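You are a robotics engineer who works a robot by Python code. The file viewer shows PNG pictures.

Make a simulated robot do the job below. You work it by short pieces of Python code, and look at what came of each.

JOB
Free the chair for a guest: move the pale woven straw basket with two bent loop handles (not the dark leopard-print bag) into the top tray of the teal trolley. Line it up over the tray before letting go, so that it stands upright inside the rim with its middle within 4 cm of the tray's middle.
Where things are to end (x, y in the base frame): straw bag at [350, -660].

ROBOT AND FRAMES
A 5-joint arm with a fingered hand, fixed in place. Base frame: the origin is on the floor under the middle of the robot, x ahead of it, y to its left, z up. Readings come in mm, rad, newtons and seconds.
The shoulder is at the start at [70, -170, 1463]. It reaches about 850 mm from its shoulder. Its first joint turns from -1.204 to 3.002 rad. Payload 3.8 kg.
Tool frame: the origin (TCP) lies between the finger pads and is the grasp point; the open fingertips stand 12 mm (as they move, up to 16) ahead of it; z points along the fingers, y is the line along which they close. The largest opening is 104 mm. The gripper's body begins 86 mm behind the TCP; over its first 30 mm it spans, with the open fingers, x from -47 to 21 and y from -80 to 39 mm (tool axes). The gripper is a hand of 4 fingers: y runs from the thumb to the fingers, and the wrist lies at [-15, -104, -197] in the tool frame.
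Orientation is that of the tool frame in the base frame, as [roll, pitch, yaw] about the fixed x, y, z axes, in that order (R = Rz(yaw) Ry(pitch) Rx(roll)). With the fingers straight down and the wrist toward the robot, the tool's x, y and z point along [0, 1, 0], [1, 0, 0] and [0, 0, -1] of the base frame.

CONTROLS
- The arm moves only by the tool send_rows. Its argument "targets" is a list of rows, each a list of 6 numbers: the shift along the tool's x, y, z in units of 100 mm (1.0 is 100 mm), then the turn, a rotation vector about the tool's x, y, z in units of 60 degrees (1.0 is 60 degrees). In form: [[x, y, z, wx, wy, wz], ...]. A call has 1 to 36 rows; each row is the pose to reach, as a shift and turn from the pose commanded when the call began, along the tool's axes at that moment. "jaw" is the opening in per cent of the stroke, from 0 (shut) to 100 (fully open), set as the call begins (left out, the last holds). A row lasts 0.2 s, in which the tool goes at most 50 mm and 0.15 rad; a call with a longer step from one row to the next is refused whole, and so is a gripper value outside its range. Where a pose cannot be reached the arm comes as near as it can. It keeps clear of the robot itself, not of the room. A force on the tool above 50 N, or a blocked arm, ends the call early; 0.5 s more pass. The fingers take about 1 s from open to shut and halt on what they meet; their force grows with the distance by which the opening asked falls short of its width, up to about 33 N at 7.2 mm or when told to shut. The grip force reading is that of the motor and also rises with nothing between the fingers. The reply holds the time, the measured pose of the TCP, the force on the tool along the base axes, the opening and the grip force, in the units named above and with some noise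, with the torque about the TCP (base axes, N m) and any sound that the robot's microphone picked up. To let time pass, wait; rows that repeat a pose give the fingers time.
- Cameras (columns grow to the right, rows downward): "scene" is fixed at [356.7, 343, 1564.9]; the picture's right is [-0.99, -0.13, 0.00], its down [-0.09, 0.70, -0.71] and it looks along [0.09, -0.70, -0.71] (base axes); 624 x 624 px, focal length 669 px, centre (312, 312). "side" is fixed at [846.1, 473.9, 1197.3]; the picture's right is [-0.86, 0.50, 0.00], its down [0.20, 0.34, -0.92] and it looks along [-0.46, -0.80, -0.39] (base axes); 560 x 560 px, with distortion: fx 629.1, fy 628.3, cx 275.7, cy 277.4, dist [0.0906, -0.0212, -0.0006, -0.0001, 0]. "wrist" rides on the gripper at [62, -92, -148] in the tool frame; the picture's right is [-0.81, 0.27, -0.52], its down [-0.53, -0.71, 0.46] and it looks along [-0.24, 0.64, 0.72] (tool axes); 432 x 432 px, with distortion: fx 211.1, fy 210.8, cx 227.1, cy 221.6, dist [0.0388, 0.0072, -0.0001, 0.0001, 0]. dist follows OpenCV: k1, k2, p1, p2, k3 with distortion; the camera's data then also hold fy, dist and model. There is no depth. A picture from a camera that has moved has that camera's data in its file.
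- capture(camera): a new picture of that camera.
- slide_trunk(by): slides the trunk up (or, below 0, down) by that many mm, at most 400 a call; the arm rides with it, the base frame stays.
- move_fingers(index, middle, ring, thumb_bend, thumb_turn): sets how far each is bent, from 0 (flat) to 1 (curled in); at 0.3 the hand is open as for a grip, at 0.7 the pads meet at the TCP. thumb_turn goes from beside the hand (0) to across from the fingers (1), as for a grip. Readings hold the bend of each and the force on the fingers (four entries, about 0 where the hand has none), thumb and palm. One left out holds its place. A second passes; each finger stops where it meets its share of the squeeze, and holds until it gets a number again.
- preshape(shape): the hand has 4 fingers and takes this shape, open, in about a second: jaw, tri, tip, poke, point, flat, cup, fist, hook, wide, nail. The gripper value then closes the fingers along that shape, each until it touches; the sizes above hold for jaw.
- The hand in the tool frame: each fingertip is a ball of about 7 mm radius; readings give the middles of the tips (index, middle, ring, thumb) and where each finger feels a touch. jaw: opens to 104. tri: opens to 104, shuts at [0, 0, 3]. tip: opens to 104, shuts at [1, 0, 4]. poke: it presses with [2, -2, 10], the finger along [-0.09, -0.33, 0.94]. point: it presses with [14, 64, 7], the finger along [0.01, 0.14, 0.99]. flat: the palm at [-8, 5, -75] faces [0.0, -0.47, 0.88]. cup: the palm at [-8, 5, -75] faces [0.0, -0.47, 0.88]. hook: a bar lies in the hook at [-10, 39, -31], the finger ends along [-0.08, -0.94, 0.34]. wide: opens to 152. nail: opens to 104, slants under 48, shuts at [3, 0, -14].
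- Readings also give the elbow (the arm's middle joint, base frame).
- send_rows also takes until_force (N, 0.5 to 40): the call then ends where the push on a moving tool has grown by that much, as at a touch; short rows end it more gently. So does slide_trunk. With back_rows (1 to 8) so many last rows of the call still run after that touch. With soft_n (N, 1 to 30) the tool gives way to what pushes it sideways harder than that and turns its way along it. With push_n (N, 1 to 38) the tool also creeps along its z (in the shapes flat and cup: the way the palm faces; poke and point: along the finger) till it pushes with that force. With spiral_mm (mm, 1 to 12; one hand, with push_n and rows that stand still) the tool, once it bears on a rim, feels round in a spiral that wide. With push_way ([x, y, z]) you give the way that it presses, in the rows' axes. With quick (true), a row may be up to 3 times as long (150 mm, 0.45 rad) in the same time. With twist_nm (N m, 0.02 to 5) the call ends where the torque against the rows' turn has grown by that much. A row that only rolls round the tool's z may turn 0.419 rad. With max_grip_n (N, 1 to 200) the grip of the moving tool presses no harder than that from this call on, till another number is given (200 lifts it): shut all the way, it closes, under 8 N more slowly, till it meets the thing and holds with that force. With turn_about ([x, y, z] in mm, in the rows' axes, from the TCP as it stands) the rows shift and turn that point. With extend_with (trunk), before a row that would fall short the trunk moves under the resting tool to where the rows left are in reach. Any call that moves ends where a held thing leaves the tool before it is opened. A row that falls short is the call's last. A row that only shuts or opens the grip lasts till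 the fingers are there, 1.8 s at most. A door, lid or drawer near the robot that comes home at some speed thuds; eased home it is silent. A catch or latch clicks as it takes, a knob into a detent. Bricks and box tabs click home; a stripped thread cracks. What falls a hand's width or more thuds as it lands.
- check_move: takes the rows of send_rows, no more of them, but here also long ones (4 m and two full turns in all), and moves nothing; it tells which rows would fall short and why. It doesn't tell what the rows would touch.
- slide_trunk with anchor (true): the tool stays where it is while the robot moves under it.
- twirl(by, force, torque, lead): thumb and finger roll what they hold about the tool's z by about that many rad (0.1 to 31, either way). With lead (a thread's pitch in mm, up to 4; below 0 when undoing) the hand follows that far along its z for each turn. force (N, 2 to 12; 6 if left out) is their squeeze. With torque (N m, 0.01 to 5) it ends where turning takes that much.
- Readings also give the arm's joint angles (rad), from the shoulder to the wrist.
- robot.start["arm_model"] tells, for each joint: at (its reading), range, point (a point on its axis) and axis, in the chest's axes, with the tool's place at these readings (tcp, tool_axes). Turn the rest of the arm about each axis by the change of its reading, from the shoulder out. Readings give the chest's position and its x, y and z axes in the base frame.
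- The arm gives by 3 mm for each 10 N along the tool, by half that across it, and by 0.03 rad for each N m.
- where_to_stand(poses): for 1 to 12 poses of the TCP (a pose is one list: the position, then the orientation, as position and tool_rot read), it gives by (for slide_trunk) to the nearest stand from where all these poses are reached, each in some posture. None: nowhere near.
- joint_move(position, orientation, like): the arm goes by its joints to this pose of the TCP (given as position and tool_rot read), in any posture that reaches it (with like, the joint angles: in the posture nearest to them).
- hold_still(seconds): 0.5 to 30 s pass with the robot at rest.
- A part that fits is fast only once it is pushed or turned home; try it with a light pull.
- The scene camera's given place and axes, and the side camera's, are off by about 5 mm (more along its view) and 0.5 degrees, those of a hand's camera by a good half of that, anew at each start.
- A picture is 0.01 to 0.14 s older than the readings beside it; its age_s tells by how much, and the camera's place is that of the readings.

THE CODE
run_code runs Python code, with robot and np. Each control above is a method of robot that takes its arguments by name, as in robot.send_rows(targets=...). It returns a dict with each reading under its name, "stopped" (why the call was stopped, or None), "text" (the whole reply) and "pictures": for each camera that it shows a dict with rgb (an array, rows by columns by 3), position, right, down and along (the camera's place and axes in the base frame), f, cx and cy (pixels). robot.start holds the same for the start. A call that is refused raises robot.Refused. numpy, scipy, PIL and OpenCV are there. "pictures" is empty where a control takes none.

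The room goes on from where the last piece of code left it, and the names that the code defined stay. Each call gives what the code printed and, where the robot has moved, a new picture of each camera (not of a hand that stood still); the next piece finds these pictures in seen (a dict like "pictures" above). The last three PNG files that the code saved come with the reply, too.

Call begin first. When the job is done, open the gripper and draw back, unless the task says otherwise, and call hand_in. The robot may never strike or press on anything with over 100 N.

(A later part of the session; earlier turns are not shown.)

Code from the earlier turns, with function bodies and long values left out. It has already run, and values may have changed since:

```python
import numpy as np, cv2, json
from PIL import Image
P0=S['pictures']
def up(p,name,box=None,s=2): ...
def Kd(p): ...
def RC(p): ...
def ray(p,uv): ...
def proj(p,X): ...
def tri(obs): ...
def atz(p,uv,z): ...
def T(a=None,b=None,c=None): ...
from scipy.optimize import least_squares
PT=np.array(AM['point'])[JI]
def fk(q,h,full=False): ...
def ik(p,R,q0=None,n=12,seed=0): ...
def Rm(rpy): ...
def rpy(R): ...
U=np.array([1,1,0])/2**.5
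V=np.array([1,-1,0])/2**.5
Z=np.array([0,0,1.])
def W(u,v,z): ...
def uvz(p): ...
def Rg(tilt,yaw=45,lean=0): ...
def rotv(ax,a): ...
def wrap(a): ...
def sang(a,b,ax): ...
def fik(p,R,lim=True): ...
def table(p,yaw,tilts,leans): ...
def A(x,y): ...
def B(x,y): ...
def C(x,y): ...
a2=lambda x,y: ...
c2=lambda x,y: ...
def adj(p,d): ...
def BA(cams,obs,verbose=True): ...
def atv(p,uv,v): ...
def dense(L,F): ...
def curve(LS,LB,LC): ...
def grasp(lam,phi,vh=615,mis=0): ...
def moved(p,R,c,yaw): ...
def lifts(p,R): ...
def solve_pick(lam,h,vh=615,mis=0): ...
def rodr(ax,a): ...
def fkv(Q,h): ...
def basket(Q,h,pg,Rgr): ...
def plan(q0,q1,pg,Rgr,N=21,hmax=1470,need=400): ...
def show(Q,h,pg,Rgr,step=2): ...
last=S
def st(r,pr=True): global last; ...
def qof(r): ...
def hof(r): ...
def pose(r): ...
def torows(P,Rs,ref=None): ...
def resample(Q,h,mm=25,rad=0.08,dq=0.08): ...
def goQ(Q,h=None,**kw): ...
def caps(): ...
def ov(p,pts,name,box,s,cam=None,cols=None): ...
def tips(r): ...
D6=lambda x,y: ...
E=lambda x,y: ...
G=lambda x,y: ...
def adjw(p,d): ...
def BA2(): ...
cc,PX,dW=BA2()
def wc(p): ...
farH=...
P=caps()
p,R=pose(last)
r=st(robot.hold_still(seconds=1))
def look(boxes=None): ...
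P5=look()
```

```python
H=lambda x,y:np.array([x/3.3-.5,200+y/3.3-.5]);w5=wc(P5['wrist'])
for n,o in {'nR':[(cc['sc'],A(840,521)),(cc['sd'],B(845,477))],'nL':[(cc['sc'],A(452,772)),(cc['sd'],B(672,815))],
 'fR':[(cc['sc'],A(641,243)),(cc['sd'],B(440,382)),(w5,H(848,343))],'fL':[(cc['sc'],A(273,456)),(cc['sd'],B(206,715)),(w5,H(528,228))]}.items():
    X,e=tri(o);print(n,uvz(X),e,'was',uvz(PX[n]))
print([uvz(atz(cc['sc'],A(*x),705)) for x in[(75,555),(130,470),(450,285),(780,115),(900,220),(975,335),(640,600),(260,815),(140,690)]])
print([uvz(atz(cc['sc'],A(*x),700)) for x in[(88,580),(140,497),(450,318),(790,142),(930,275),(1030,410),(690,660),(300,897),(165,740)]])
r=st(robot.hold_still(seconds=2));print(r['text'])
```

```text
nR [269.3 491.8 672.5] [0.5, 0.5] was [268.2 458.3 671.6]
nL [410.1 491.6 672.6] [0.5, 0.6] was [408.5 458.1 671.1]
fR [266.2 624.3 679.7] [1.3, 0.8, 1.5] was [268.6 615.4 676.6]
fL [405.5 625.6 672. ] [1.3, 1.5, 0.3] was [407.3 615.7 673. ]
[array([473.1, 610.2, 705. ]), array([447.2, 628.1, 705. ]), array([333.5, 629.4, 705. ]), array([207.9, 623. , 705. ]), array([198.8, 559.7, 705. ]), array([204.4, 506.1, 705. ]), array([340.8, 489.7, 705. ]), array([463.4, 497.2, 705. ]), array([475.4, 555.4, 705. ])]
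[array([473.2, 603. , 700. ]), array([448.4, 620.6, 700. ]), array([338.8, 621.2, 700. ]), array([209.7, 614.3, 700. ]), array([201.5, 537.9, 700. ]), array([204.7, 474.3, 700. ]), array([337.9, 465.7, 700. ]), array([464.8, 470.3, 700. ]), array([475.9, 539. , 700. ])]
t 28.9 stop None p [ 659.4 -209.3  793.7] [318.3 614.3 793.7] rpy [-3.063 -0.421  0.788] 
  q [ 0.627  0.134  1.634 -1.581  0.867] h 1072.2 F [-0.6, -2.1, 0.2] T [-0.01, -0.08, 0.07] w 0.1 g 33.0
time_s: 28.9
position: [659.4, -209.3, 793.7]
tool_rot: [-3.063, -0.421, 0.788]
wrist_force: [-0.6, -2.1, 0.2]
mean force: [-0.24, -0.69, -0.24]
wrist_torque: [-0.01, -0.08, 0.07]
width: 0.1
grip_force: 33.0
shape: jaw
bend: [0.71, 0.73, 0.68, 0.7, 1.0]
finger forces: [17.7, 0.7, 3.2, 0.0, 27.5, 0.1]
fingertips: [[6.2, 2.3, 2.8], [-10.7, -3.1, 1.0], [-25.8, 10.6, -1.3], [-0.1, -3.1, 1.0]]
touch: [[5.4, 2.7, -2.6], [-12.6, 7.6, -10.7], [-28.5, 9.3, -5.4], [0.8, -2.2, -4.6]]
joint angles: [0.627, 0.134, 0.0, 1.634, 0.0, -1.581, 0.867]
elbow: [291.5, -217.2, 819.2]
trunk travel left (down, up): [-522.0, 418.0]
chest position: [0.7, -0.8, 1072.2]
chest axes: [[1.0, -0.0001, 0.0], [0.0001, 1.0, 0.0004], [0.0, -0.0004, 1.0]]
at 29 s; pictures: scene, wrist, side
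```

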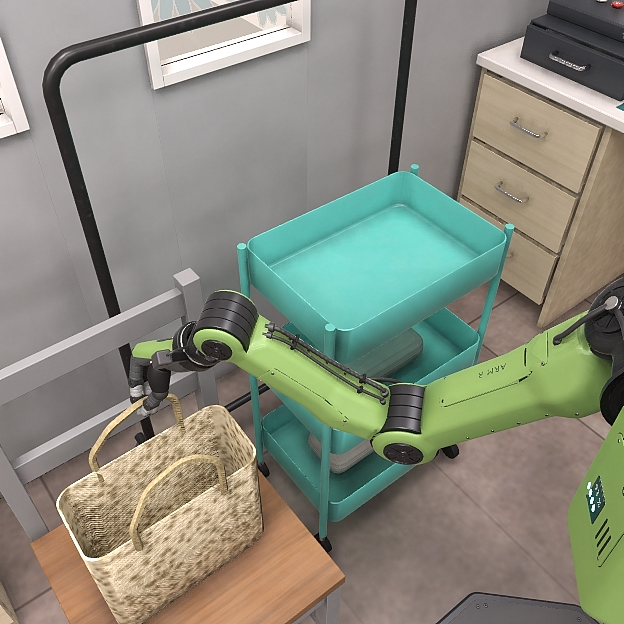

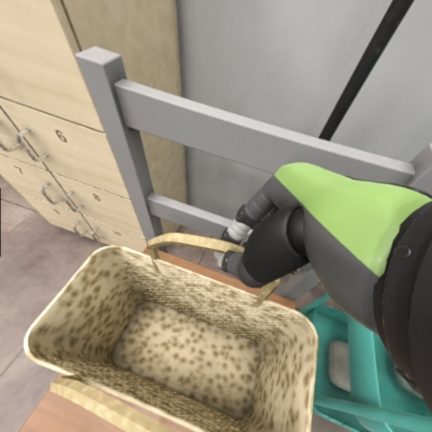

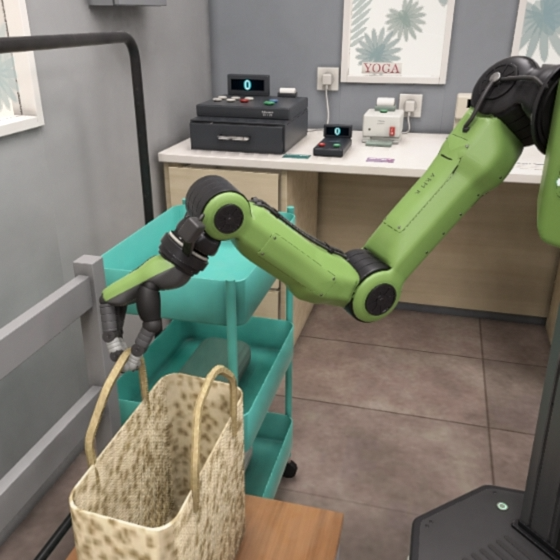

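```python
P6=dict(seen)
r=st(robot.send_rows(targets=[[0]*6]*8,jaw=0,max_grip_n=5));print(r['text'])
P7=caps()
def side_by(Ps,c,box,s,name):
    ims=[np.array(Image.fromarray(P[c]['rgb']).crop(box).resize((int((box[2]-box[0])*s),int((box[3]-box[1])*s)),Image.LANCZOS)) for P in Ps]
    Image.fromarray(np.hstack(ims)).save(name)
side_by([P0,P6,P7],'side',(50,310,290,560),2.2,'a.png')
```

```text
t 31.0 stop None p [ 660.5 -210.   792.3] [318.6 615.5 792.3] rpy [-3.058 -0.422  0.785] 
  q [ 0.627  0.134  1.634 -1.583  0.869] h 1072.1 F [0.4, -0.8, -1.3] T [0.03, -0.03, 0.01] w 0.1 g 5.1
time_s: 31.0
position: [660.5, -210.0, 792.3]
tool_rot: [-3.058, -0.422, 0.785]
wrist_force: [0.4, -0.8, -1.3]
mean force: [-0.1, -1.15, -0.82]
wrist_torque: [0.03, -0.03, 0.01]
width: 0.1
grip_force: 5.1
shape: jaw
bend: [0.7, 0.72, 0.67, 0.7, 1.0]
finger forces: [3.1, 0.0, 0.2, 0.0, 7.7, 0.0]
fingertips: [[5.6, 4.7, 3.5], [-9.6, -1.0, 3.0], [-27.5, 12.1, 0.0], [0.5, -4.9, 2.7]]
touch: [[6.8, 4.8, -10.8], -, -, [-0.1, -3.1, -2.3]]
joint angles: [0.627, 0.134, 0.0, 1.634, 0.0, -1.583, 0.869]
elbow: [291.5, -217.2, 819.2]
joints allow a turn about the tool's z of: [0.0, 0.0]
trunk travel left (down, up): [-522.0, 418.0]
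chest position: [0.9, -0.8, 1072.1]
chest axes: [[1.0, -0.0001, -0.0002], [0.0001, 1.0, 0.0004], [0.0002, -0.0004, 1.0]]
at 31 s; pictures: scene, wrist, side, a.png
```

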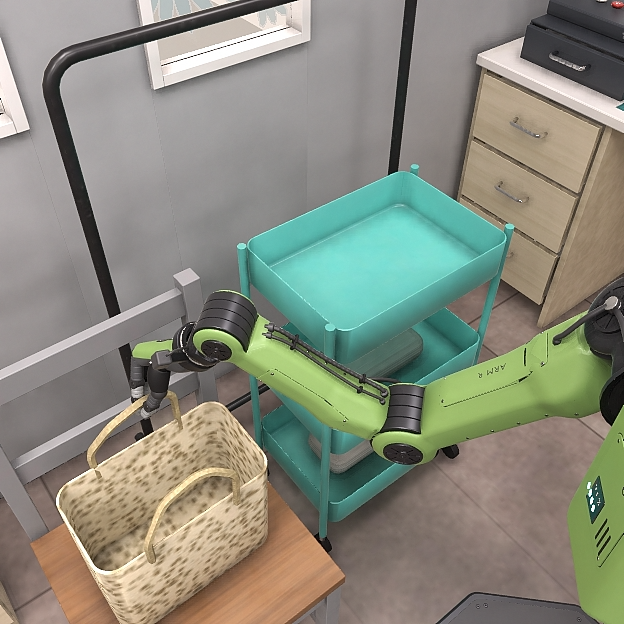

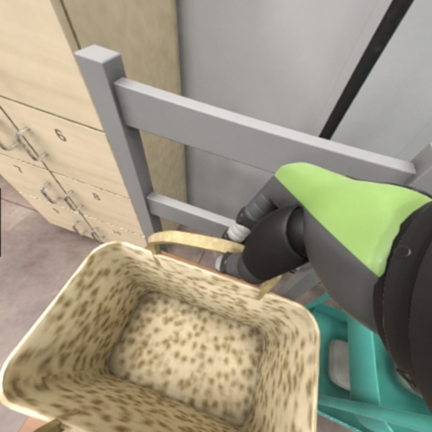

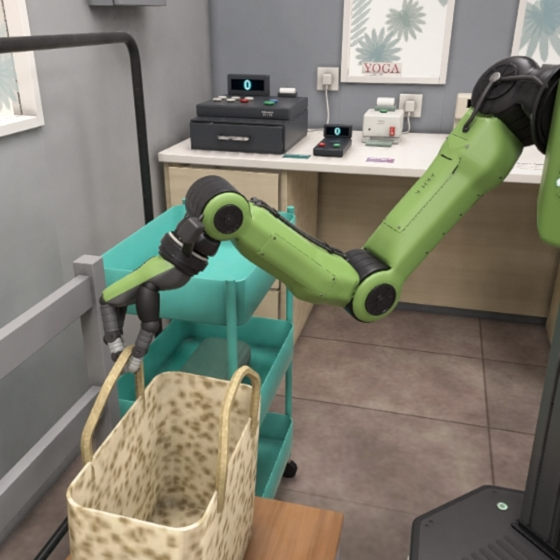

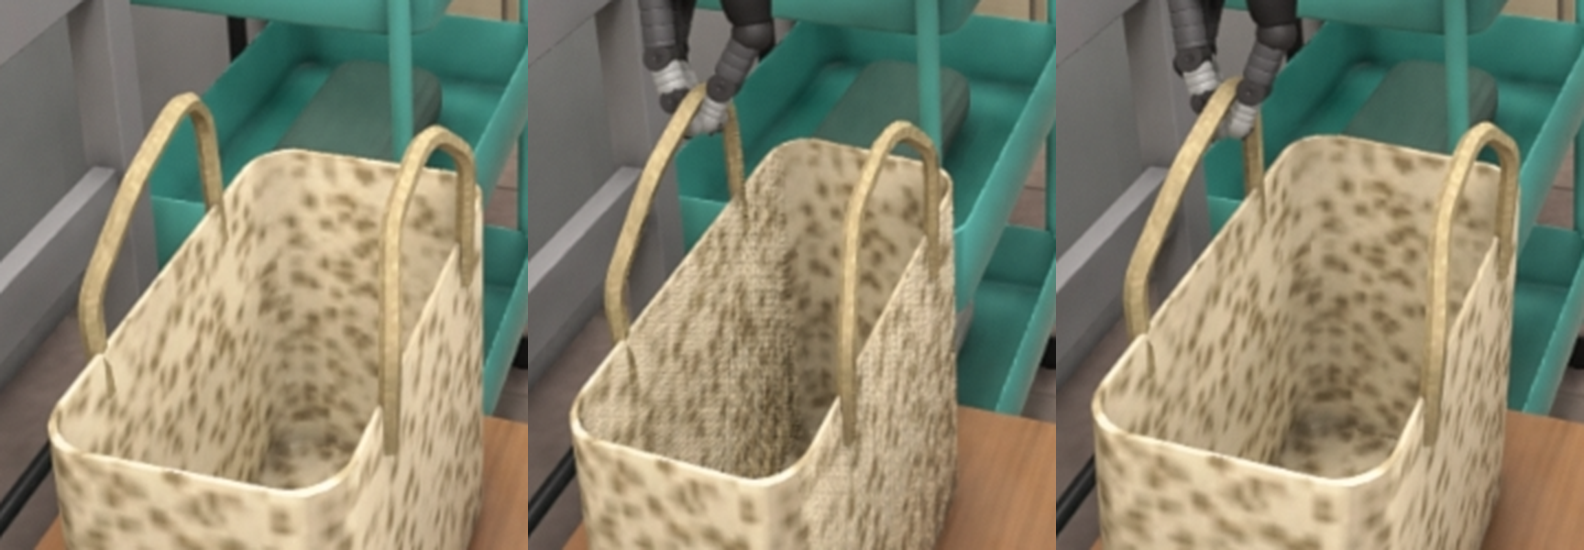

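```python
r=st(robot.send_rows(targets=[[0]*6]*5,jaw=0,max_grip_n=10))
for i in range(2):
    r=st(robot.slide_trunk(by=8,until_force=15))
r=st(robot.hold_still(seconds=1.5));print(r['text'])
```

```text
t 32.2 stop None p [ 660.5 -209.9  792.2] [318.6 615.5 792.2] rpy [-3.058 -0.42   0.785] 
  q [ 0.627  0.134  1.634 -1.583  0.869] h 1072.1 F [1.1, -0.3, -1.1] T [0.01, 0.01, 0.0] w 0.1 g 9.7
t 33.4 stop None p [ 661.7 -210.9  800.8] [318.8 617.  800.8] rpy [-3.058 -0.416  0.786] 
  q [ 0.634  0.134  1.637 -1.595  0.866] h 1075.3 F [-0.3, 0.8, -3.8] T [-0.02, -0.06, 0.04] w 0.1 g 9.9
t 34.5 stop None p [ 660.8 -209.4  808. ] [319.2 615.3 808. ] rpy [-3.06  -0.42   0.788] 
  q [ 0.632  0.134  1.635 -1.59   0.867] h 1084.6 F [0.9, -0.5, -3.4] T [-0.02, -0.05, 0.04] w 0.1 g 10.2
t 36.0 stop None p [ 660.6 -209.7  808.3] [318.8 615.4 808.3] rpy [-3.059 -0.417  0.785] 
  q [ 0.632  0.134  1.639 -1.593  0.867] h 1084.5 F [0.7, 0.1, -4.6] T [-0.02, -0.05, 0.0] w 0.1 g 10.1
time_s: 36.0
position: [660.6, -209.7, 808.3]
tool_rot: [-3.059, -0.417, 0.785]
wrist_force: [0.7, 0.1, -4.6]
mean force: [-0.15, -0.03, -3.7]
wrist_torque: [-0.02, -0.05, 0.0]
width: 0.1
grip_force: 10.1
shape: jaw
bend: [0.7, 0.72, 0.67, 0.7, 1.0]
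finger forces: [2.5, 0.0, 0.6, 0.1, 0.0, 0.1]
fingertips: [[5.2, 2.5, 3.5], [-11.7, -2.2, 2.3], [-26.7, 11.0, 0.1], [0.4, -5.0, 1.9]]
touch: [[6.2, 4.3, -13.3], -, [-30.6, 14.3, -9.3], -]
joint angles: [0.632, 0.134, 0.0, 1.639, 0.0, -1.593, 0.867]
elbow: [293.5, -215.2, 831.7]
trunk travel left (down, up): [-538.0, 402.0]
chest position: [1.3, 0.1, 1084.5]
chest axes: [[1.0, 0.0, -0.0006], [0.0, 1.0, 0.0003], [0.0006, -0.0003, 1.0]]
at 36 s; pictures: scene, wrist, side
```

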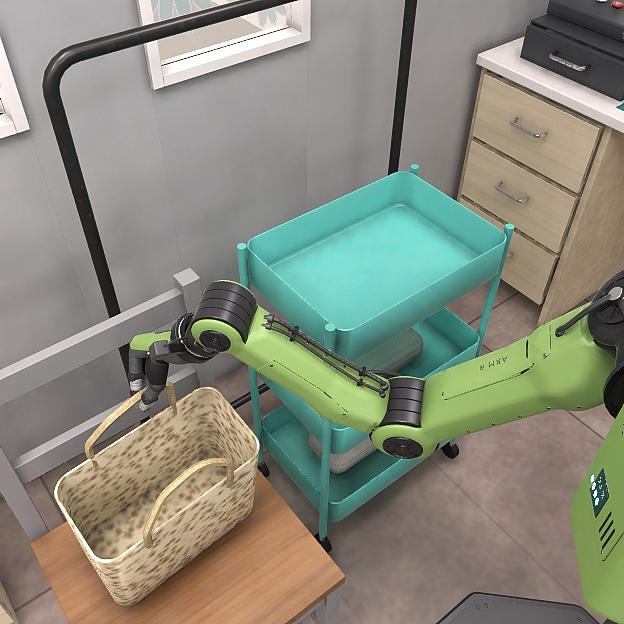

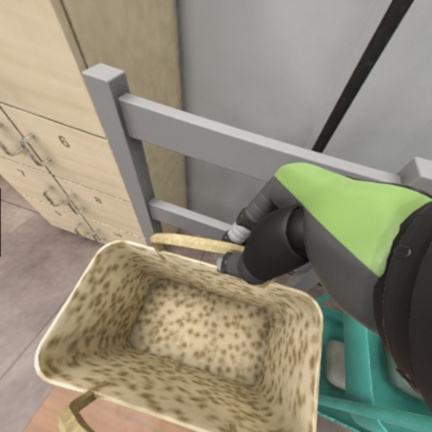

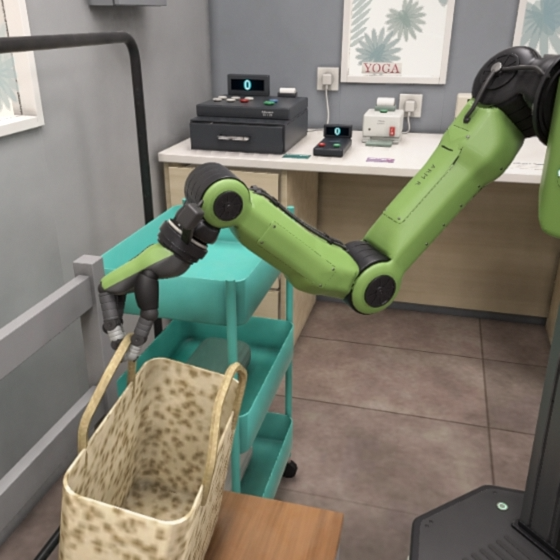

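```python
r=st(robot.send_rows(targets=[[0]*6]*2,jaw=0,max_grip_n=14))
for d in (8,10,25):
    r=st(robot.slide_trunk(by=d,until_force=15))
r=st(robot.hold_still(seconds=2));print(r['text'])
P8=look()
```

```text
t 37.4 stop None p [ 660.9 -209.6  807.9] [319.1 615.5 807.9] rpy [-3.062 -0.42   0.789] 
  q [ 0.632  0.134  1.635 -1.59   0.867] h 1084.5 F [-1.5, -1.3, -1.6] T [0.01, -0.04, 0.0] w 0.1 g 14.1
t 38.7 stop None p [ 660.1 -209.9  815.1] [318.3 615.2 815.1] rpy [-3.058 -0.42   0.784] 
  q [ 0.63   0.134  1.639 -1.593  0.867] h 1091.3 F [0.2, -0.4, -3.8] T [-0.03, -0.06, 0.04] w 0.1 g 14.0
t 40.1 stop None p [ 658.6 -210.   826.3] [317.2 614.2 826.3] rpy [-3.058 -0.42   0.784] 
  q [ 0.628  0.134  1.639 -1.59   0.867] h 1102.8 F [-0.9, -0.4, -3.8] T [-0.02, -0.02, 0.01] w 0.1 g 13.2
t 42.4 stop None p [ 660.3 -210.6  850.7] [318.  615.8 850.7] rpy [-3.058 -0.42   0.784] 
  q [ 0.63   0.134  1.635 -1.588  0.867] h 1127.5 F [-0.8, 0.0, -5.0] T [0.01, -0.03, 0.04] w 0.1 g 14.0
t 44.4 stop None p [ 660.3 -210.9  851.1] [317.8 616.  851.1] rpy [-3.058 -0.42   0.784] 
  q [ 0.63   0.134  1.635 -1.59   0.867] h 1127.5 F [0.0, 0.4, -5.3] T [0.02, -0.03, -0.02] w 0.1 g 14.0
time_s: 44.4
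position: [660.3, -210.9, 851.1]
tool_rot: [-3.058, -0.42, 0.784]
wrist_force: [0.0, 0.4, -5.3]
mean force: [-0.01, 0.08, -4.59]
wrist_torque: [0.02, -0.03, -0.02]
width: 0.1
grip_force: 14.0
shape: jaw
bend: [0.7, 0.73, 0.7, 0.7, 1.0]
finger forces: [4.4, 0.0, 0.7, 0.1, 0.5, 0.0]
fingertips: [[4.6, 3.4, 4.3], [-10.5, -2.2, 1.5], [-29.1, 7.3, 1.2], [-0.9, -3.9, 1.3]]
touch: [[6.9, 3.9, -11.8], -, [-32.7, 15.3, -15.6], [1.3, -6.1, -16.2]]
joint angles: [0.63, 0.134, 0.0, 1.635, 0.0, -1.59, 0.867]
elbow: [290.7, -214.1, 873.6]
trunk travel left (down, up): [-581.0, 359.0]
chest position: [1.7, -1.3, 1127.5]
chest axes: [[1.0, 0.0, -0.0007], [0.0, 1.0, 0.0004], [0.0007, -0.0004, 1.0]]
at 44 s; pictures: scene, wrist, side, a.png, c.png, b.png
```

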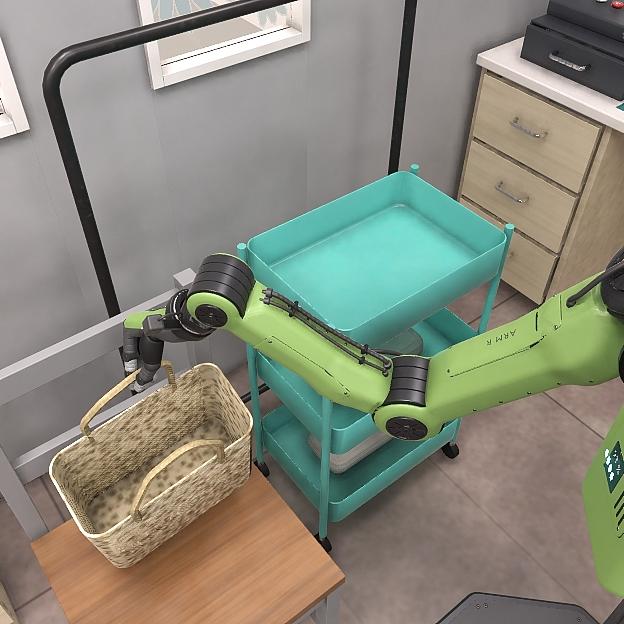

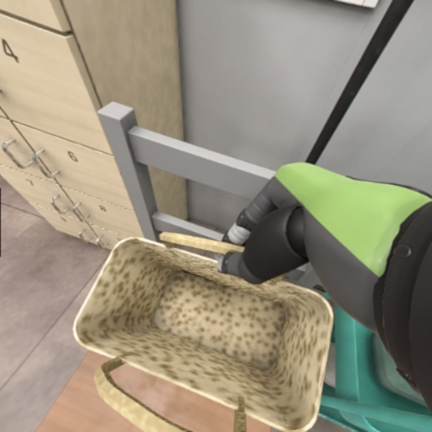

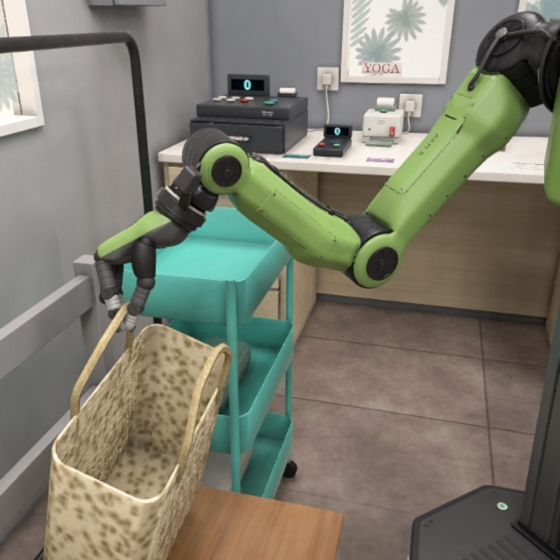

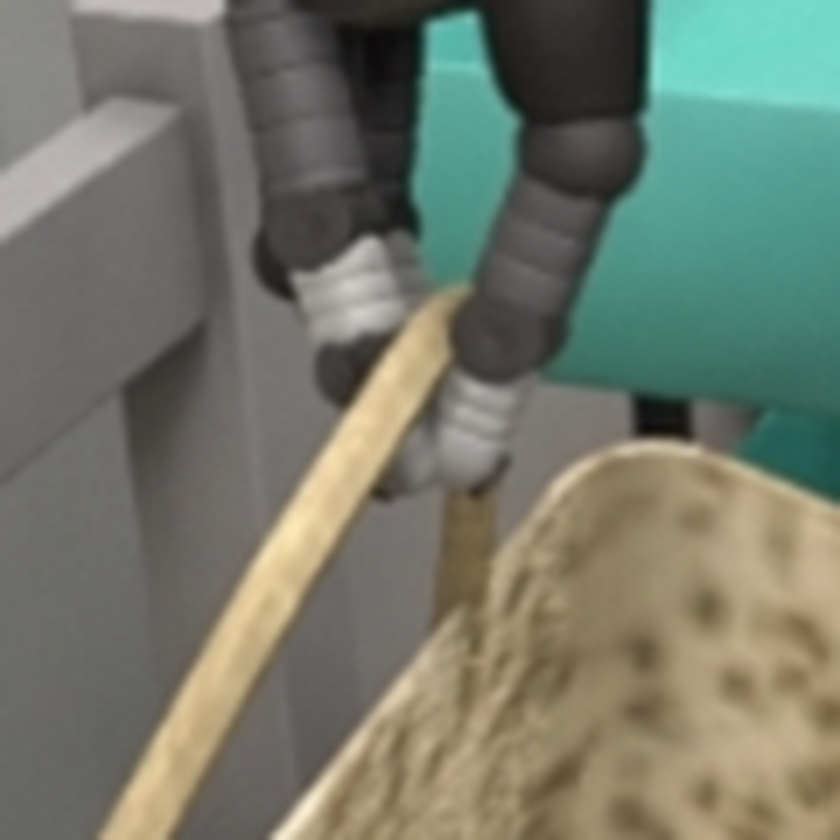

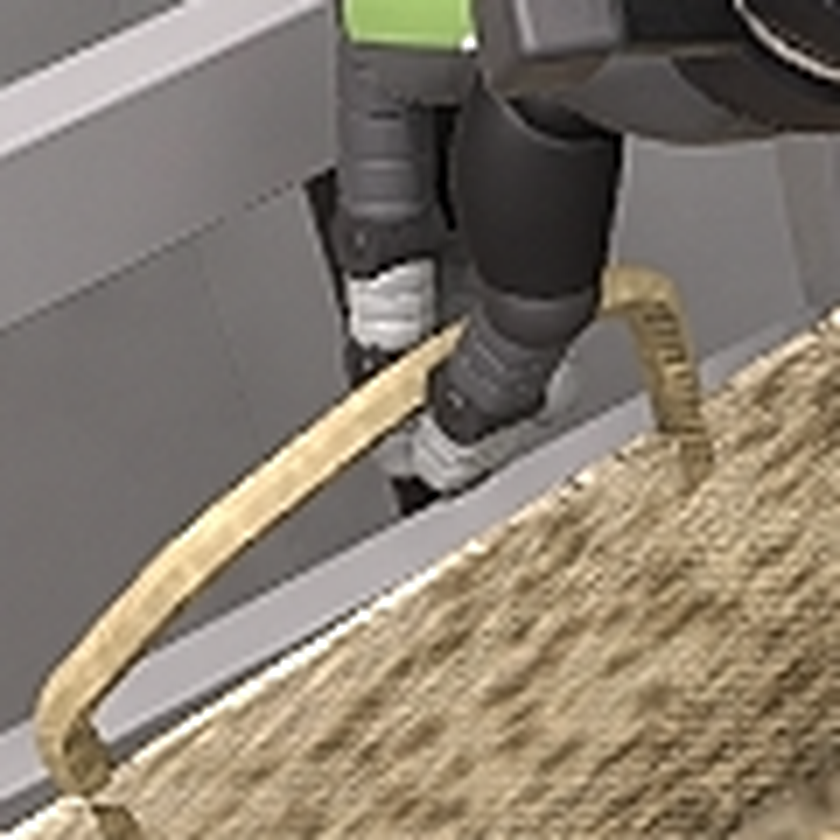

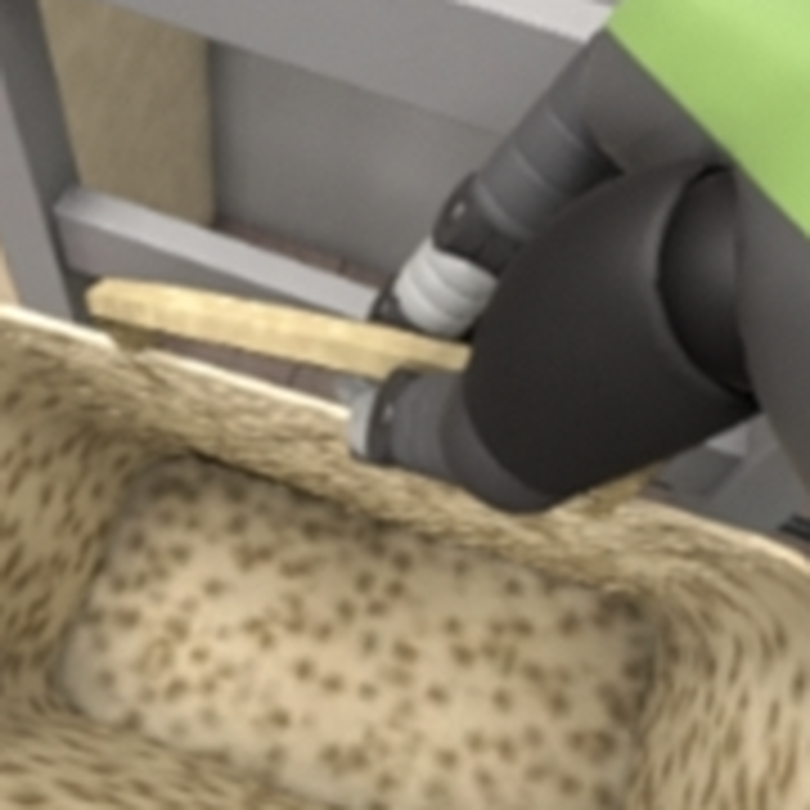

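```python
up(P8['scene'],'a.png',(30,340,290,584),4.5);up(P8['side'],'b.png',(30,290,280,560),4);up(P8['wrist'],'c.png',(50,200,350,432),3.5)
```

```text
at 44 s; pictures: a.png, b.png, c.png
```

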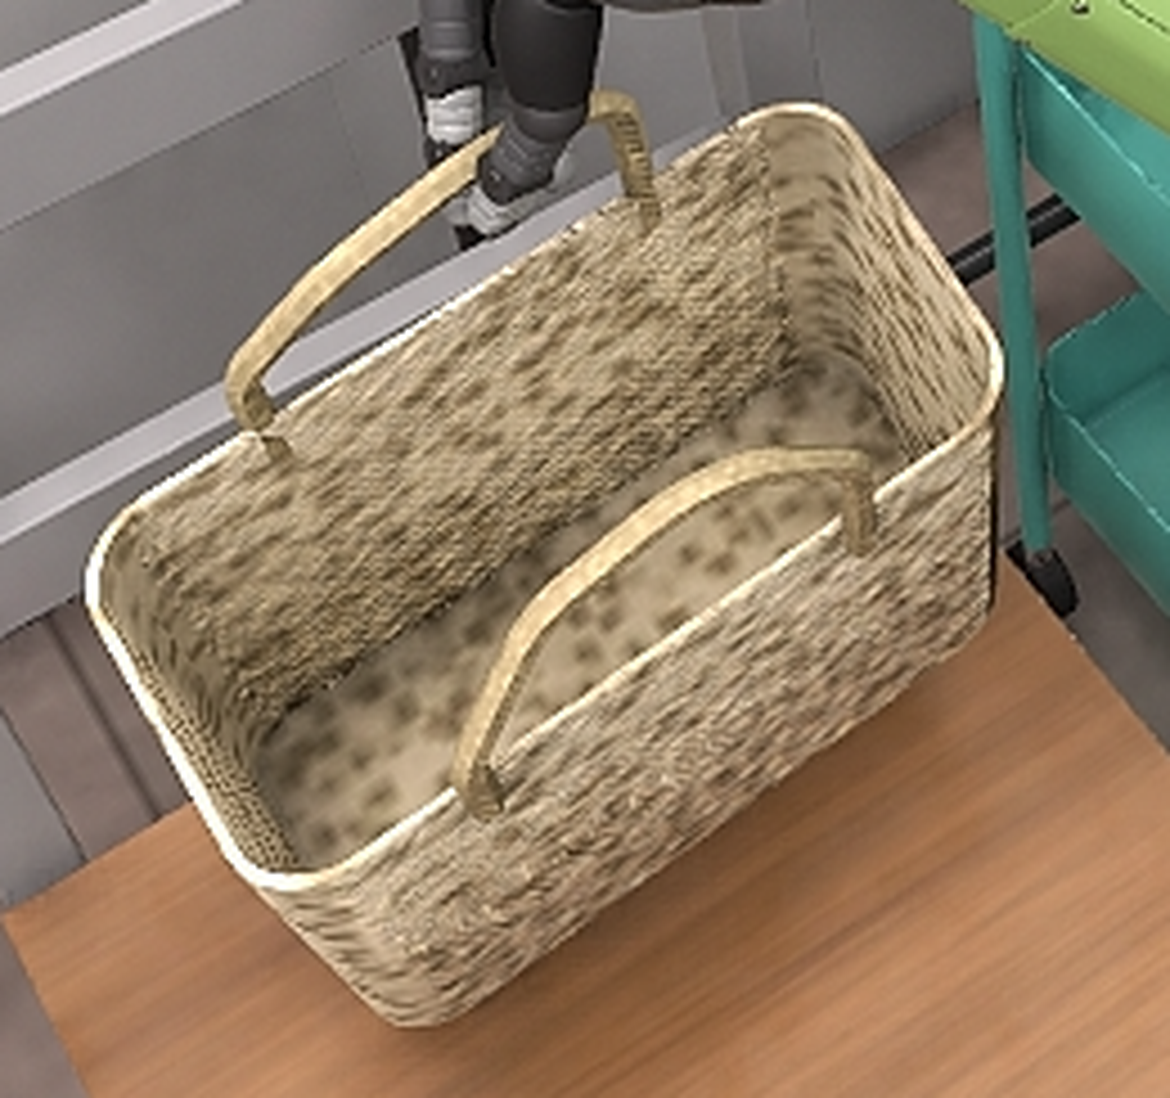

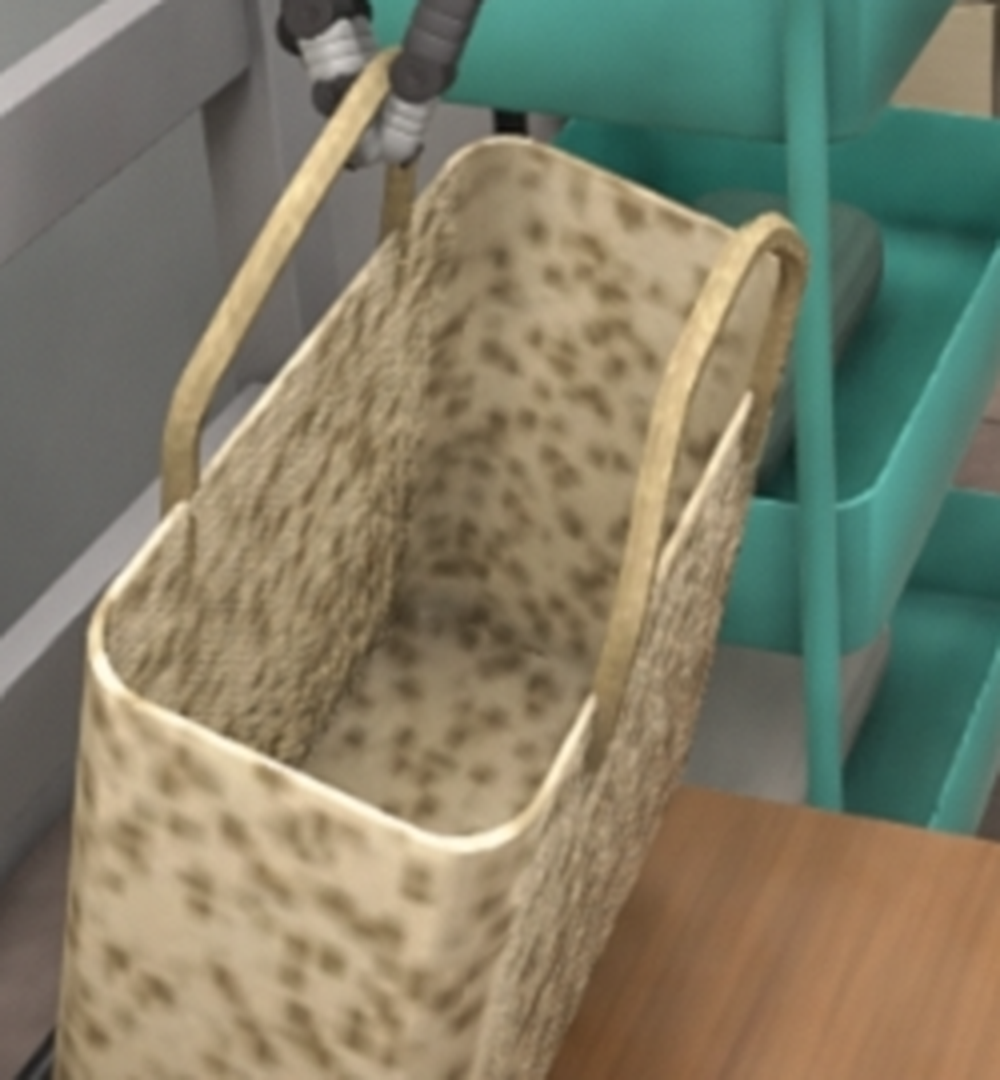

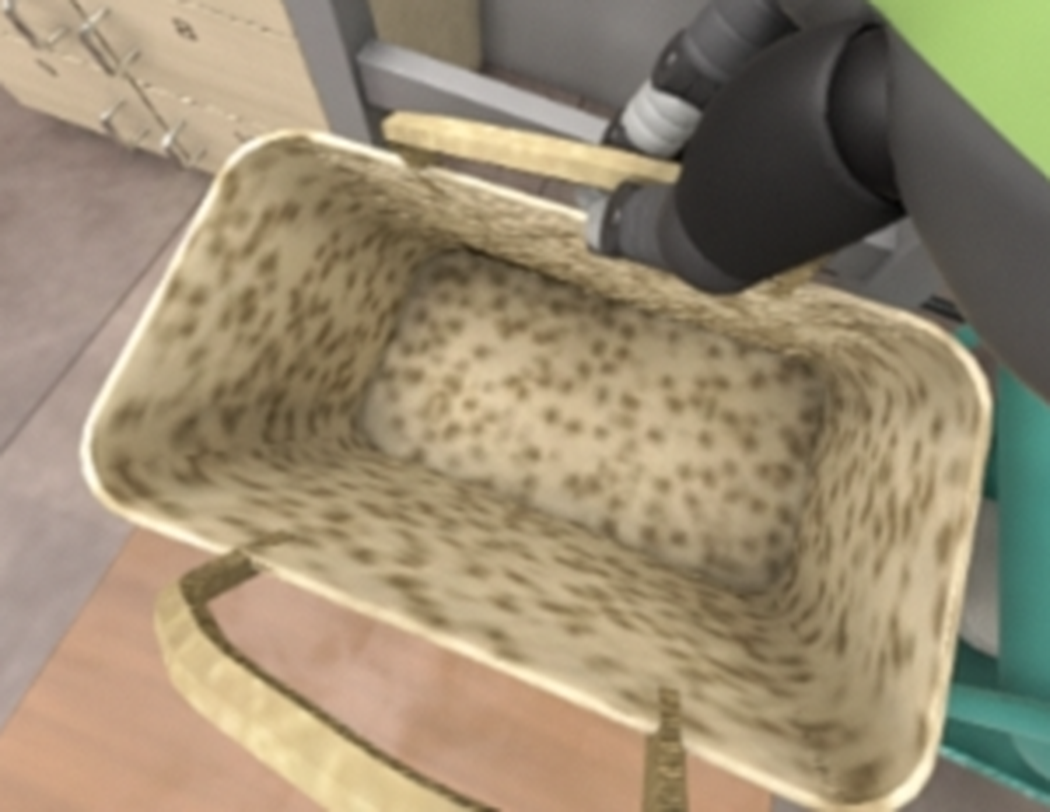

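```python
def rrect(a,b,r,z,n=12,m=30):
    P=[]
    cs=[(a-r,b-r,0),(-a+r,b-r,90),(-a+r,-b+r,180),(a-r,-b+r,270)]
    for cx,cy,t0 in cs:
        t=np.radians(t0+np.linspace(0,90,n));P+=list(np.c_[cx+r*np.cos(t),cy+r*np.sin(t),np.full(n,z)])
    return np.array(P+[P[0]])
def dpoly(uv,L):
    a=L[:-1];d=L[1:]-a;t=np.clip(((uv[:,None]-a)*d).sum(2)/np.maximum((d*d).sum(1),1e-9),0,1)
    return np.linalg.norm(uv[:,None]-a-t[...,None]*d,axis=2).min(1)
def densify(L,k=4): return np.vstack([np.linspace(L[i],L[i+1],k,endpoint=False) for i in range(len(L)-1)]+[L[-1:]])
R45=np.c_[U,-V,Z]   # basket axes: x along U, y toward robot (-V)
rim0=[(cc['sc'],[A(*x) for x in[(88,580),(140,497),(350,378),(550,258),(790,142),(930,275),(1030,410),(690,660),(400,862),(300,897),(165,740)]]),
(cc['sd'],[B(*x) for x in[(108,790),(330,470),(590,218),(750,237),(880,510),(600,917),(350,872)]]),
(cc['w4'],[c2(*x) for x in[(122,975),(210,815),(325,695),(460,745),(680,828),(708,890),(700,1000),(180,1030)]]),
(cc['wr'],[C(*x) for x in[(550,692),(718,665),(630,430),(450,187),(240,360)]])]
bot0=[(cc['w4'],[c2(*x) for x in[(287,940),(325,850),(370,787),(450,805),(618,890),(608,980),(400,1007)]]),]
botout=[(cc['wr'],[C(*x) for x in[(400,990),(480,980),(280,993)]]),(cc['sc'],[A(*x) for x in[(800,975),(950,870),(1040,800),(680,1060)]])]
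def f(x):
    c=W(x[0],x[1],455);R=rotv(Z,x[2])@R45;r=[]
    for cam,uv in rim0: r+=list(dpoly(np.array(uv),proj(cam,c+densify(rrect(x[3],x[4],x[5],x[6]))@R.T)))
    for cam,uv in botout: r+=list(dpoly(np.array(uv),proj(cam,c+densify(rrect(x[7],x[8],x[5],3))@R.T)))
    for cam,uv in bot0: r+=list(dpoly(np.array(uv),proj(cam,c+densify(rrect(x[7]-3,x[8]-3,x[5],5))@R.T))*.5)
    return np.array(r)
r=least_squares(f,[338,537,0,138,79,25,250,120,65],x_scale=[1,1,.01,1,1,1,1,1,1]);BM=r.x;print(BM,np.abs(r.fun).max())
C0=W(BM[0],BM[1],455);RB0=rotv(Z,BM[2])@R45
RIM=densify(rrect(BM[3],BM[4],BM[5],BM[6]));BOT=densify(rrect(BM[7],BM[8],BM[5],0))
ROOT={k:RB0.T@(PX[k]-C0) for k in('nR','nL','fR','fL')};FH=(farH-C0)@RB0
def fitpose(rims,pts,c0,R0,bots=()):
    def f(x):
        R=rotv(x[3:6],1)@R0;c=c0+x[:3];s=np.array([1,x[6],1]);r=[(x[6]-1)*3]
        for cam,uv in rims: r+=list(dpoly(np.array(uv),proj(cam,c+(RIM*s)@R.T)))
        for cam,uv in bots: r+=list(dpoly(np.array(uv),proj(cam,c+(BOT*s)@R.T))*.6)
        for cam,k,uv in pts: r+=list((proj(cam,c+R@(ROOT[k]*s))[0]-uv)*.7)
        return np.array(r)
    r=least_squares(f,[0,0,0,0,0,0,1.],x_scale=[1,1,1,.01,.01,.01,.01],loss='soft_l1');x=r.x
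    R=rotv(x[3:6],1)@R0;c=c0+x[:3]
    print('bottom centre',uvz(c),'up',(np.array([R[:,2]@U,R[:,2]@V,R[2,2]])).round(3),'yaw %.1f'%(np.degrees(np.arctan2(R[1,0],R[0,0]))-45),'squash %.2f'%x[6],'err %.1f'%np.abs(r.fun).max())
    return c,R
def crop(x0,y0,s): return lambda x,y:np.array([x0+x/s-.5,y0+y/s-.5])
a_,b_,c_=crop(30,340,4.5),crop(30,290,4),crop(50,200,3.5);w8=wc(P8['wrist'])
ch,Rh=fitpose([(cc['sc'],[a_(*x) for x in[(92,590),(140,497),(400,335),(795,106),(920,255),(998,375),(680,635),(290,882),(170,745)]]),
 (cc['sd'],[b_(*x) for x in[(97,640),(290,360),(500,140),(640,190),(700,480),(455,845),(280,770)]]),
 (w8,[c_(*x) for x in[(90,465),(160,290),(285,134),(520,198),(930,325),(985,410),(960,600),(450,645),(200,545)]])],
 [(cc['sc'],'nR',a_(858,553)),(cc['sc'],'nL',a_(487,815)),(cc['sc'],'fR',a_(648,228)),(cc['sc'],'fL',a_(282,460)),(cc['sd'],'nL',b_(590,768))],
 C0+W(0,80,40),rotv(U,0.3)@RB0,[(cc['sc'],[a_(700,838),a_(550,945),a_(850,728)])])
X=ch+BOT@Rh.T;print('bottom extents',(X@U).min(),(X@U).max(),(X@V).min(),(X@V).max(),X[:,2].min(),X[:,2].max())
X=ch+RIM@Rh.T;print('rim extents',(X@U).min(),(X@U).max(),(X@V).min(),(X@V).max(),X[:,2].min(),X[:,2].max())
p,R=pose(last);print(((ch+FH@Rh.T-p)@R).round(1)[3:10]);print('TCP in basket',Rh.T@(p-ch))
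ov(P8['scene'],[ch+RIM@Rh.T,ch+BOT@Rh.T,ch+FH@Rh.T],'a.png',(30,340,290,584),3.5,cc['sc'])
```

```text
[338.365 539.758   0.007 138.394  77.949  28.968 249.699 140.224  79.008] 2.113493351280356
bottom centre [298.7 650.1 512.1] up [ 0.111 -0.265  0.958] yaw 0.4 squash 0.86 err 4.2
bottom extents 157.6108801047805 439.8792061330015 573.1338673905788 727.0086579093763 477.597518610716 546.5386770553355
rim extents 187.20023211277467 465.7545097673353 508.0097763707215 659.8192307950414 717.2620692883414 785.2197015662537
[[-34.8  24.1 -16.3]
 [-16.9  19.2 -18. ]
 [ -2.8  16.  -14.7]
 [ 10.5  13.9  -8.8]
 [ 20.2  14.1  -0.9]
 [ 29.1  14.6   8.1]
 [ 37.2  15.5  17.6]]
TCP in basket [-20.548 -56.842 335.872]
at 44 s; pictures: a.png
```

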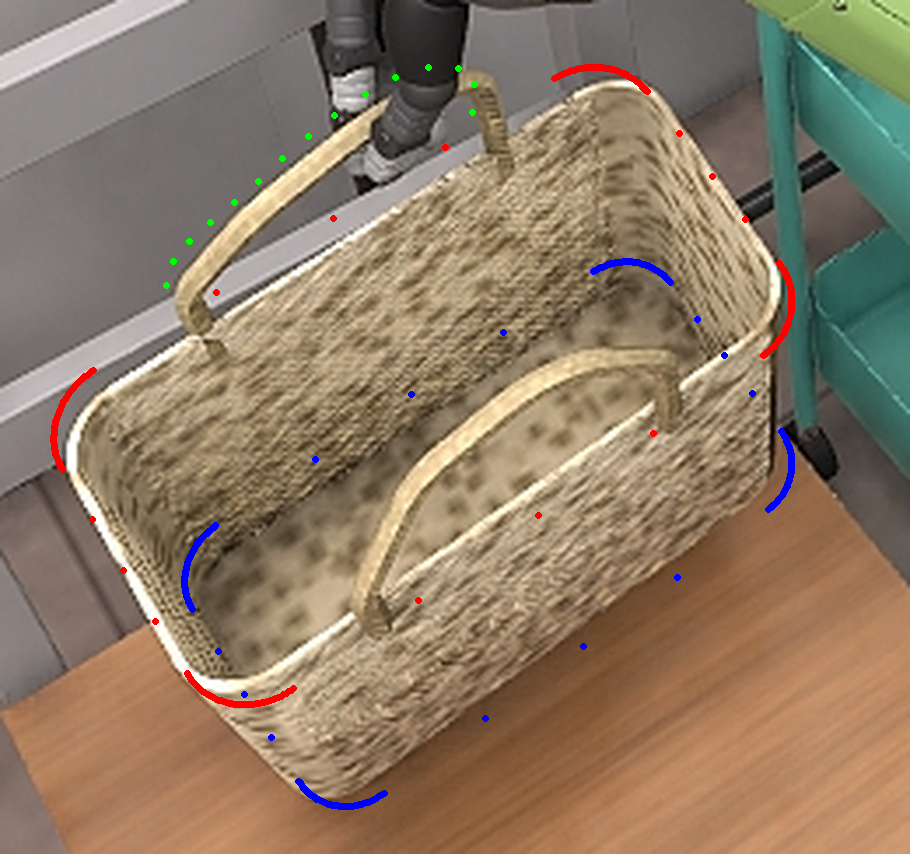

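```python
pA,RA=pose(last);qA=qof(last)
ZF=686.
Ctr=W(-220,715,0)
def target(yaw,dphi,kind,dlean=0):
    Rz=rotv(Z,np.radians(yaw))
    off={'touch':W(17,-24,ZF+378),'final':W(-20,75,ZF+337)}[kind]
    return Ctr+Rz@off,Rz@rotv(U,np.radians(dphi))@rotv(V,np.radians(dlean))@RA
print((rotv(U,0.3)@-Z)@V,(rotv(V,0.3)@-Z)@U)
for yaw in (0,-5,-10):
  for dl in (0,-10):
    for dphi in (0,10,20):
        print(yaw,dl,dphi,*[[(x[0].round(2).tolist(),int(x[1])) for x in fik(*target(yaw,dphi,k,dl),lim=False) if x[0][0]>1 and x[0][2]>0 and x[0][1]>0] for k in('touch','final')])
```

```text
-0.2955202066613395 0.2955202066613395
0 0 0 [([2.25, 1.56, 0.45, -1.88, -0.7], 1417), ([2.16, 0.99, 2.22, 2.66, -0.12], 901)] [([2.21, 1.32, 1.01, -2.44, -0.45], 1209), ([2.18, 1.13, 1.61, -3.03, -0.27], 1012)]
0 0 10 [([2.11, 1.43, 0.56, -2.1, -0.5], 1399), ([2.1, 1.02, 2.13, 2.62, -0.09], 944)] []
0 0 20 [([2.01, 1.33, 0.72, -2.37, -0.34], 1373), ([2.04, 1.05, 2.01, 2.62, -0.06], 991)] []
0 -10 0 [([2.11, 1.45, 0.37, -1.71, -0.65], 1431), ([1.98, 1.0, 2.38, 2.61, -0.19], 923)] [([2.07, 1.28, 0.89, -2.22, -0.48], 1267), ([2.01, 1.09, 1.83, -3.14, -0.28], 996)]
0 -10 10 [([1.97, 1.33, 0.51, -1.95, -0.47], 1424), ([1.93, 1.02, 2.28, 2.58, -0.17], 965)] [([1.95, 1.18, 1.27, -2.71, -0.32], 1187), ([1.94, 1.14, 1.51, -2.94, -0.29], 1117)]
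0 -10 20 [([1.87, 1.24, 0.69, -2.24, -0.35], 1404), ([1.87, 1.05, 2.15, 2.58, -0.15], 1009)] []
-5 0 0 [([2.23, 1.56, 0.4, -1.78, -0.63], 1422), ([2.11, 0.98, 2.29, 2.65, -0.04], 898)] [([2.19, 1.35, 0.92, -2.3, -0.41], 1241), ([2.14, 1.12, 1.74, -3.1, -0.18], 987)]
-5 0 10 [([2.1, 1.43, 0.52, -2.01, -0.42], 1407), ([2.07, 1.02, 2.19, 2.62, -0.01], 939)] []
-5 0 20 [([2.01, 1.34, 0.68, -2.29, -0.27], 1383), ([2.02, 1.05, 2.06, 2.61, 0.02], 983)] []
-5 -10 0 [([2.07, 1.42, 0.34, -1.63, -0.55], 1434), ([1.93, 1.0, 2.44, 2.61, -0.11], 925)] [([2.03, 1.29, 0.85, -2.13, -0.41], 1286), ([1.97, 1.09, 1.92, 3.11, -0.2], 986)]
-5 -10 10 [([1.95, 1.31, 0.49, -1.89, -0.38], 1429), ([1.89, 1.03, 2.33, 2.58, -0.09], 964)] [([1.93, 1.21, 1.15, -2.55, -0.27], 1229), ([1.91, 1.13, 1.66, -3.05, -0.19], 1082)]
-5 -10 20 [([1.86, 1.24, 0.66, -2.19, -0.26], 1411), ([1.85, 1.05, 2.19, 2.57, -0.07], 1006)] []
-10 0 0 [([2.22, 1.55, 0.36, -1.69, -0.54], 1426), ([2.06, 0.99, 2.36, 2.64, 0.04], 897)] [([2.17, 1.37, 0.85, -2.18, -0.37], 1267), ([2.1, 1.11, 1.85, 3.14, -0.09], 968)]
-10 0 10 [([2.09, 1.43, 0.48, -1.93, -0.34], 1414), ([2.03, 1.01, 2.25, 2.61, 0.07], 935)] [([2.07, 1.27, 1.15, -2.59, -0.18], 1203), ([2.05, 1.17, 1.59, -3.03, -0.09], 1066)]
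-10 0 20 [([2.0, 1.34, 0.64, -2.21, -0.19], 1392), ([2.0, 1.04, 2.11, 2.6, 0.11], 976)] []
-10 -10 0 [([2.03, 1.39, 0.31, -1.55, -0.43], 1438), ([1.88, 1.01, 2.5, 2.6, -0.03], 928)] [([2.0, 1.3, 0.81, -2.04, -0.34], 1304), ([1.92, 1.1, 2.0, 3.08, -0.12], 979)]
-10 -10 10 [([1.92, 1.3, 0.47, -1.83, -0.28], 1435), ([1.86, 1.03, 2.37, 2.57, -0.0], 964)] [([1.9, 1.22, 1.08, -2.44, -0.21], 1257), ([1.88, 1.13, 1.76, -3.12, -0.11], 1062)]
-10 -10 20 [([1.85, 1.23, 0.64, -2.14, -0.17], 1417), ([1.83, 1.05, 2.22, 2.56, 0.02], 1003)] []
at 44 s; pictures: none, as the robot has not moved
```

```python
F0=PT[3]-PT[2]
print([(x[0].round(2),int(x[1])) for x in fik(pA,RA)],qA)
def target(yaw,dphi,kind,dlean=0):
    Rz=rotv(Z,np.radians(yaw))
    off={'touch':W(17,-24,ZF+378),'final':W(-20,75,ZF+337)}[kind]
    return Ctr+Rz@off,Rz@rotv(U,-np.radians(dphi))@rotv(V,np.radians(dlean))@RA
for yaw in (0,-5,-10):
  for dl in (0,10):
    for dphi in (0,8,16,24):
        print(yaw,dl,dphi,*[[(x[0].round(2).tolist(),int(x[1])) for x in fik(*target(yaw,dphi,k,dl)) if x[0][0]>1] for k in('touch','final')])
```

```text
[(array([ 0.6 ,  0.13,  1.61, -1.53,  0.87]), 1148), (array([ 0.97,  0.14,  1.66, -1.95,  0.82]), 967)] [ 0.63   0.134  1.635 -1.59   0.867]
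0 0 0 [] [([2.18, 1.13, 0.17, -1.59, -0.27], 1012)]
0 0 8 [] [([2.25, 1.09, 0.3, -1.64, -0.28], 943)]
0 0 16 [] [([2.31, 1.05, 0.37, -1.63, -0.31], 888)]
0 0 24 [] [([2.38, 1.01, 0.4, -1.58, -0.34], 839)]
0 10 0 [] []
0 10 8 [] [([2.42, 1.16, 0.07, -1.52, -0.28], 968)]
0 10 16 [([2.45, 0.91, 0.64, -2.0, -0.11], 807)] [([2.49, 1.1, 0.14, -1.53, -0.31], 905)]
0 10 24 [([2.51, 0.87, 0.63, -1.92, -0.15], 770)] [([2.57, 1.06, 0.16, -1.48, -0.35], 855)]
-5 0 0 [] [([2.14, 1.12, 0.3, -1.66, -0.18], 987)]
-5 0 8 [] [([2.19, 1.08, 0.41, -1.68, -0.2], 927)]
-5 0 16 [] [([2.25, 1.04, 0.49, -1.66, -0.23], 876)]
-5 0 24 [] [([2.31, 1.01, 0.53, -1.61, -0.27], 828)]
-5 10 0 [] [([2.32, 1.18, 0.09, -1.55, -0.17], 1002)]
-5 10 8 [] [([2.37, 1.12, 0.22, -1.59, -0.18], 931)]
-5 10 16 [] [([2.44, 1.07, 0.28, -1.58, -0.22], 877)]
-5 10 24 [([2.43, 0.87, 0.76, -1.94, -0.09], 767)] [([2.5, 1.03, 0.3, -1.53, -0.26], 830)]
-10 0 0 [] [([2.1, 1.11, 0.41, -1.71, -0.09], 968)]
-10 0 8 [] [([2.14, 1.08, 0.52, -1.71, -0.12], 915)]
-10 0 16 [] [([2.18, 1.04, 0.6, -1.69, -0.15], 867)]
-10 0 24 [] [([2.23, 1.01, 0.65, -1.64, -0.19], 823)]
-10 10 0 [] [([2.27, 1.14, 0.25, -1.63, -0.07], 964)]
-10 10 8 [] [([2.32, 1.1, 0.35, -1.64, -0.1], 906)]
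-10 10 16 [] [([2.37, 1.05, 0.41, -1.62, -0.14], 857)]
-10 10 24 [([2.34, 0.87, 0.88, -1.96, -0.03], 768)] [([2.43, 1.02, 0.43, -1.56, -0.19], 812)]
at 44 s; pictures: none, as the robot has not moved
```

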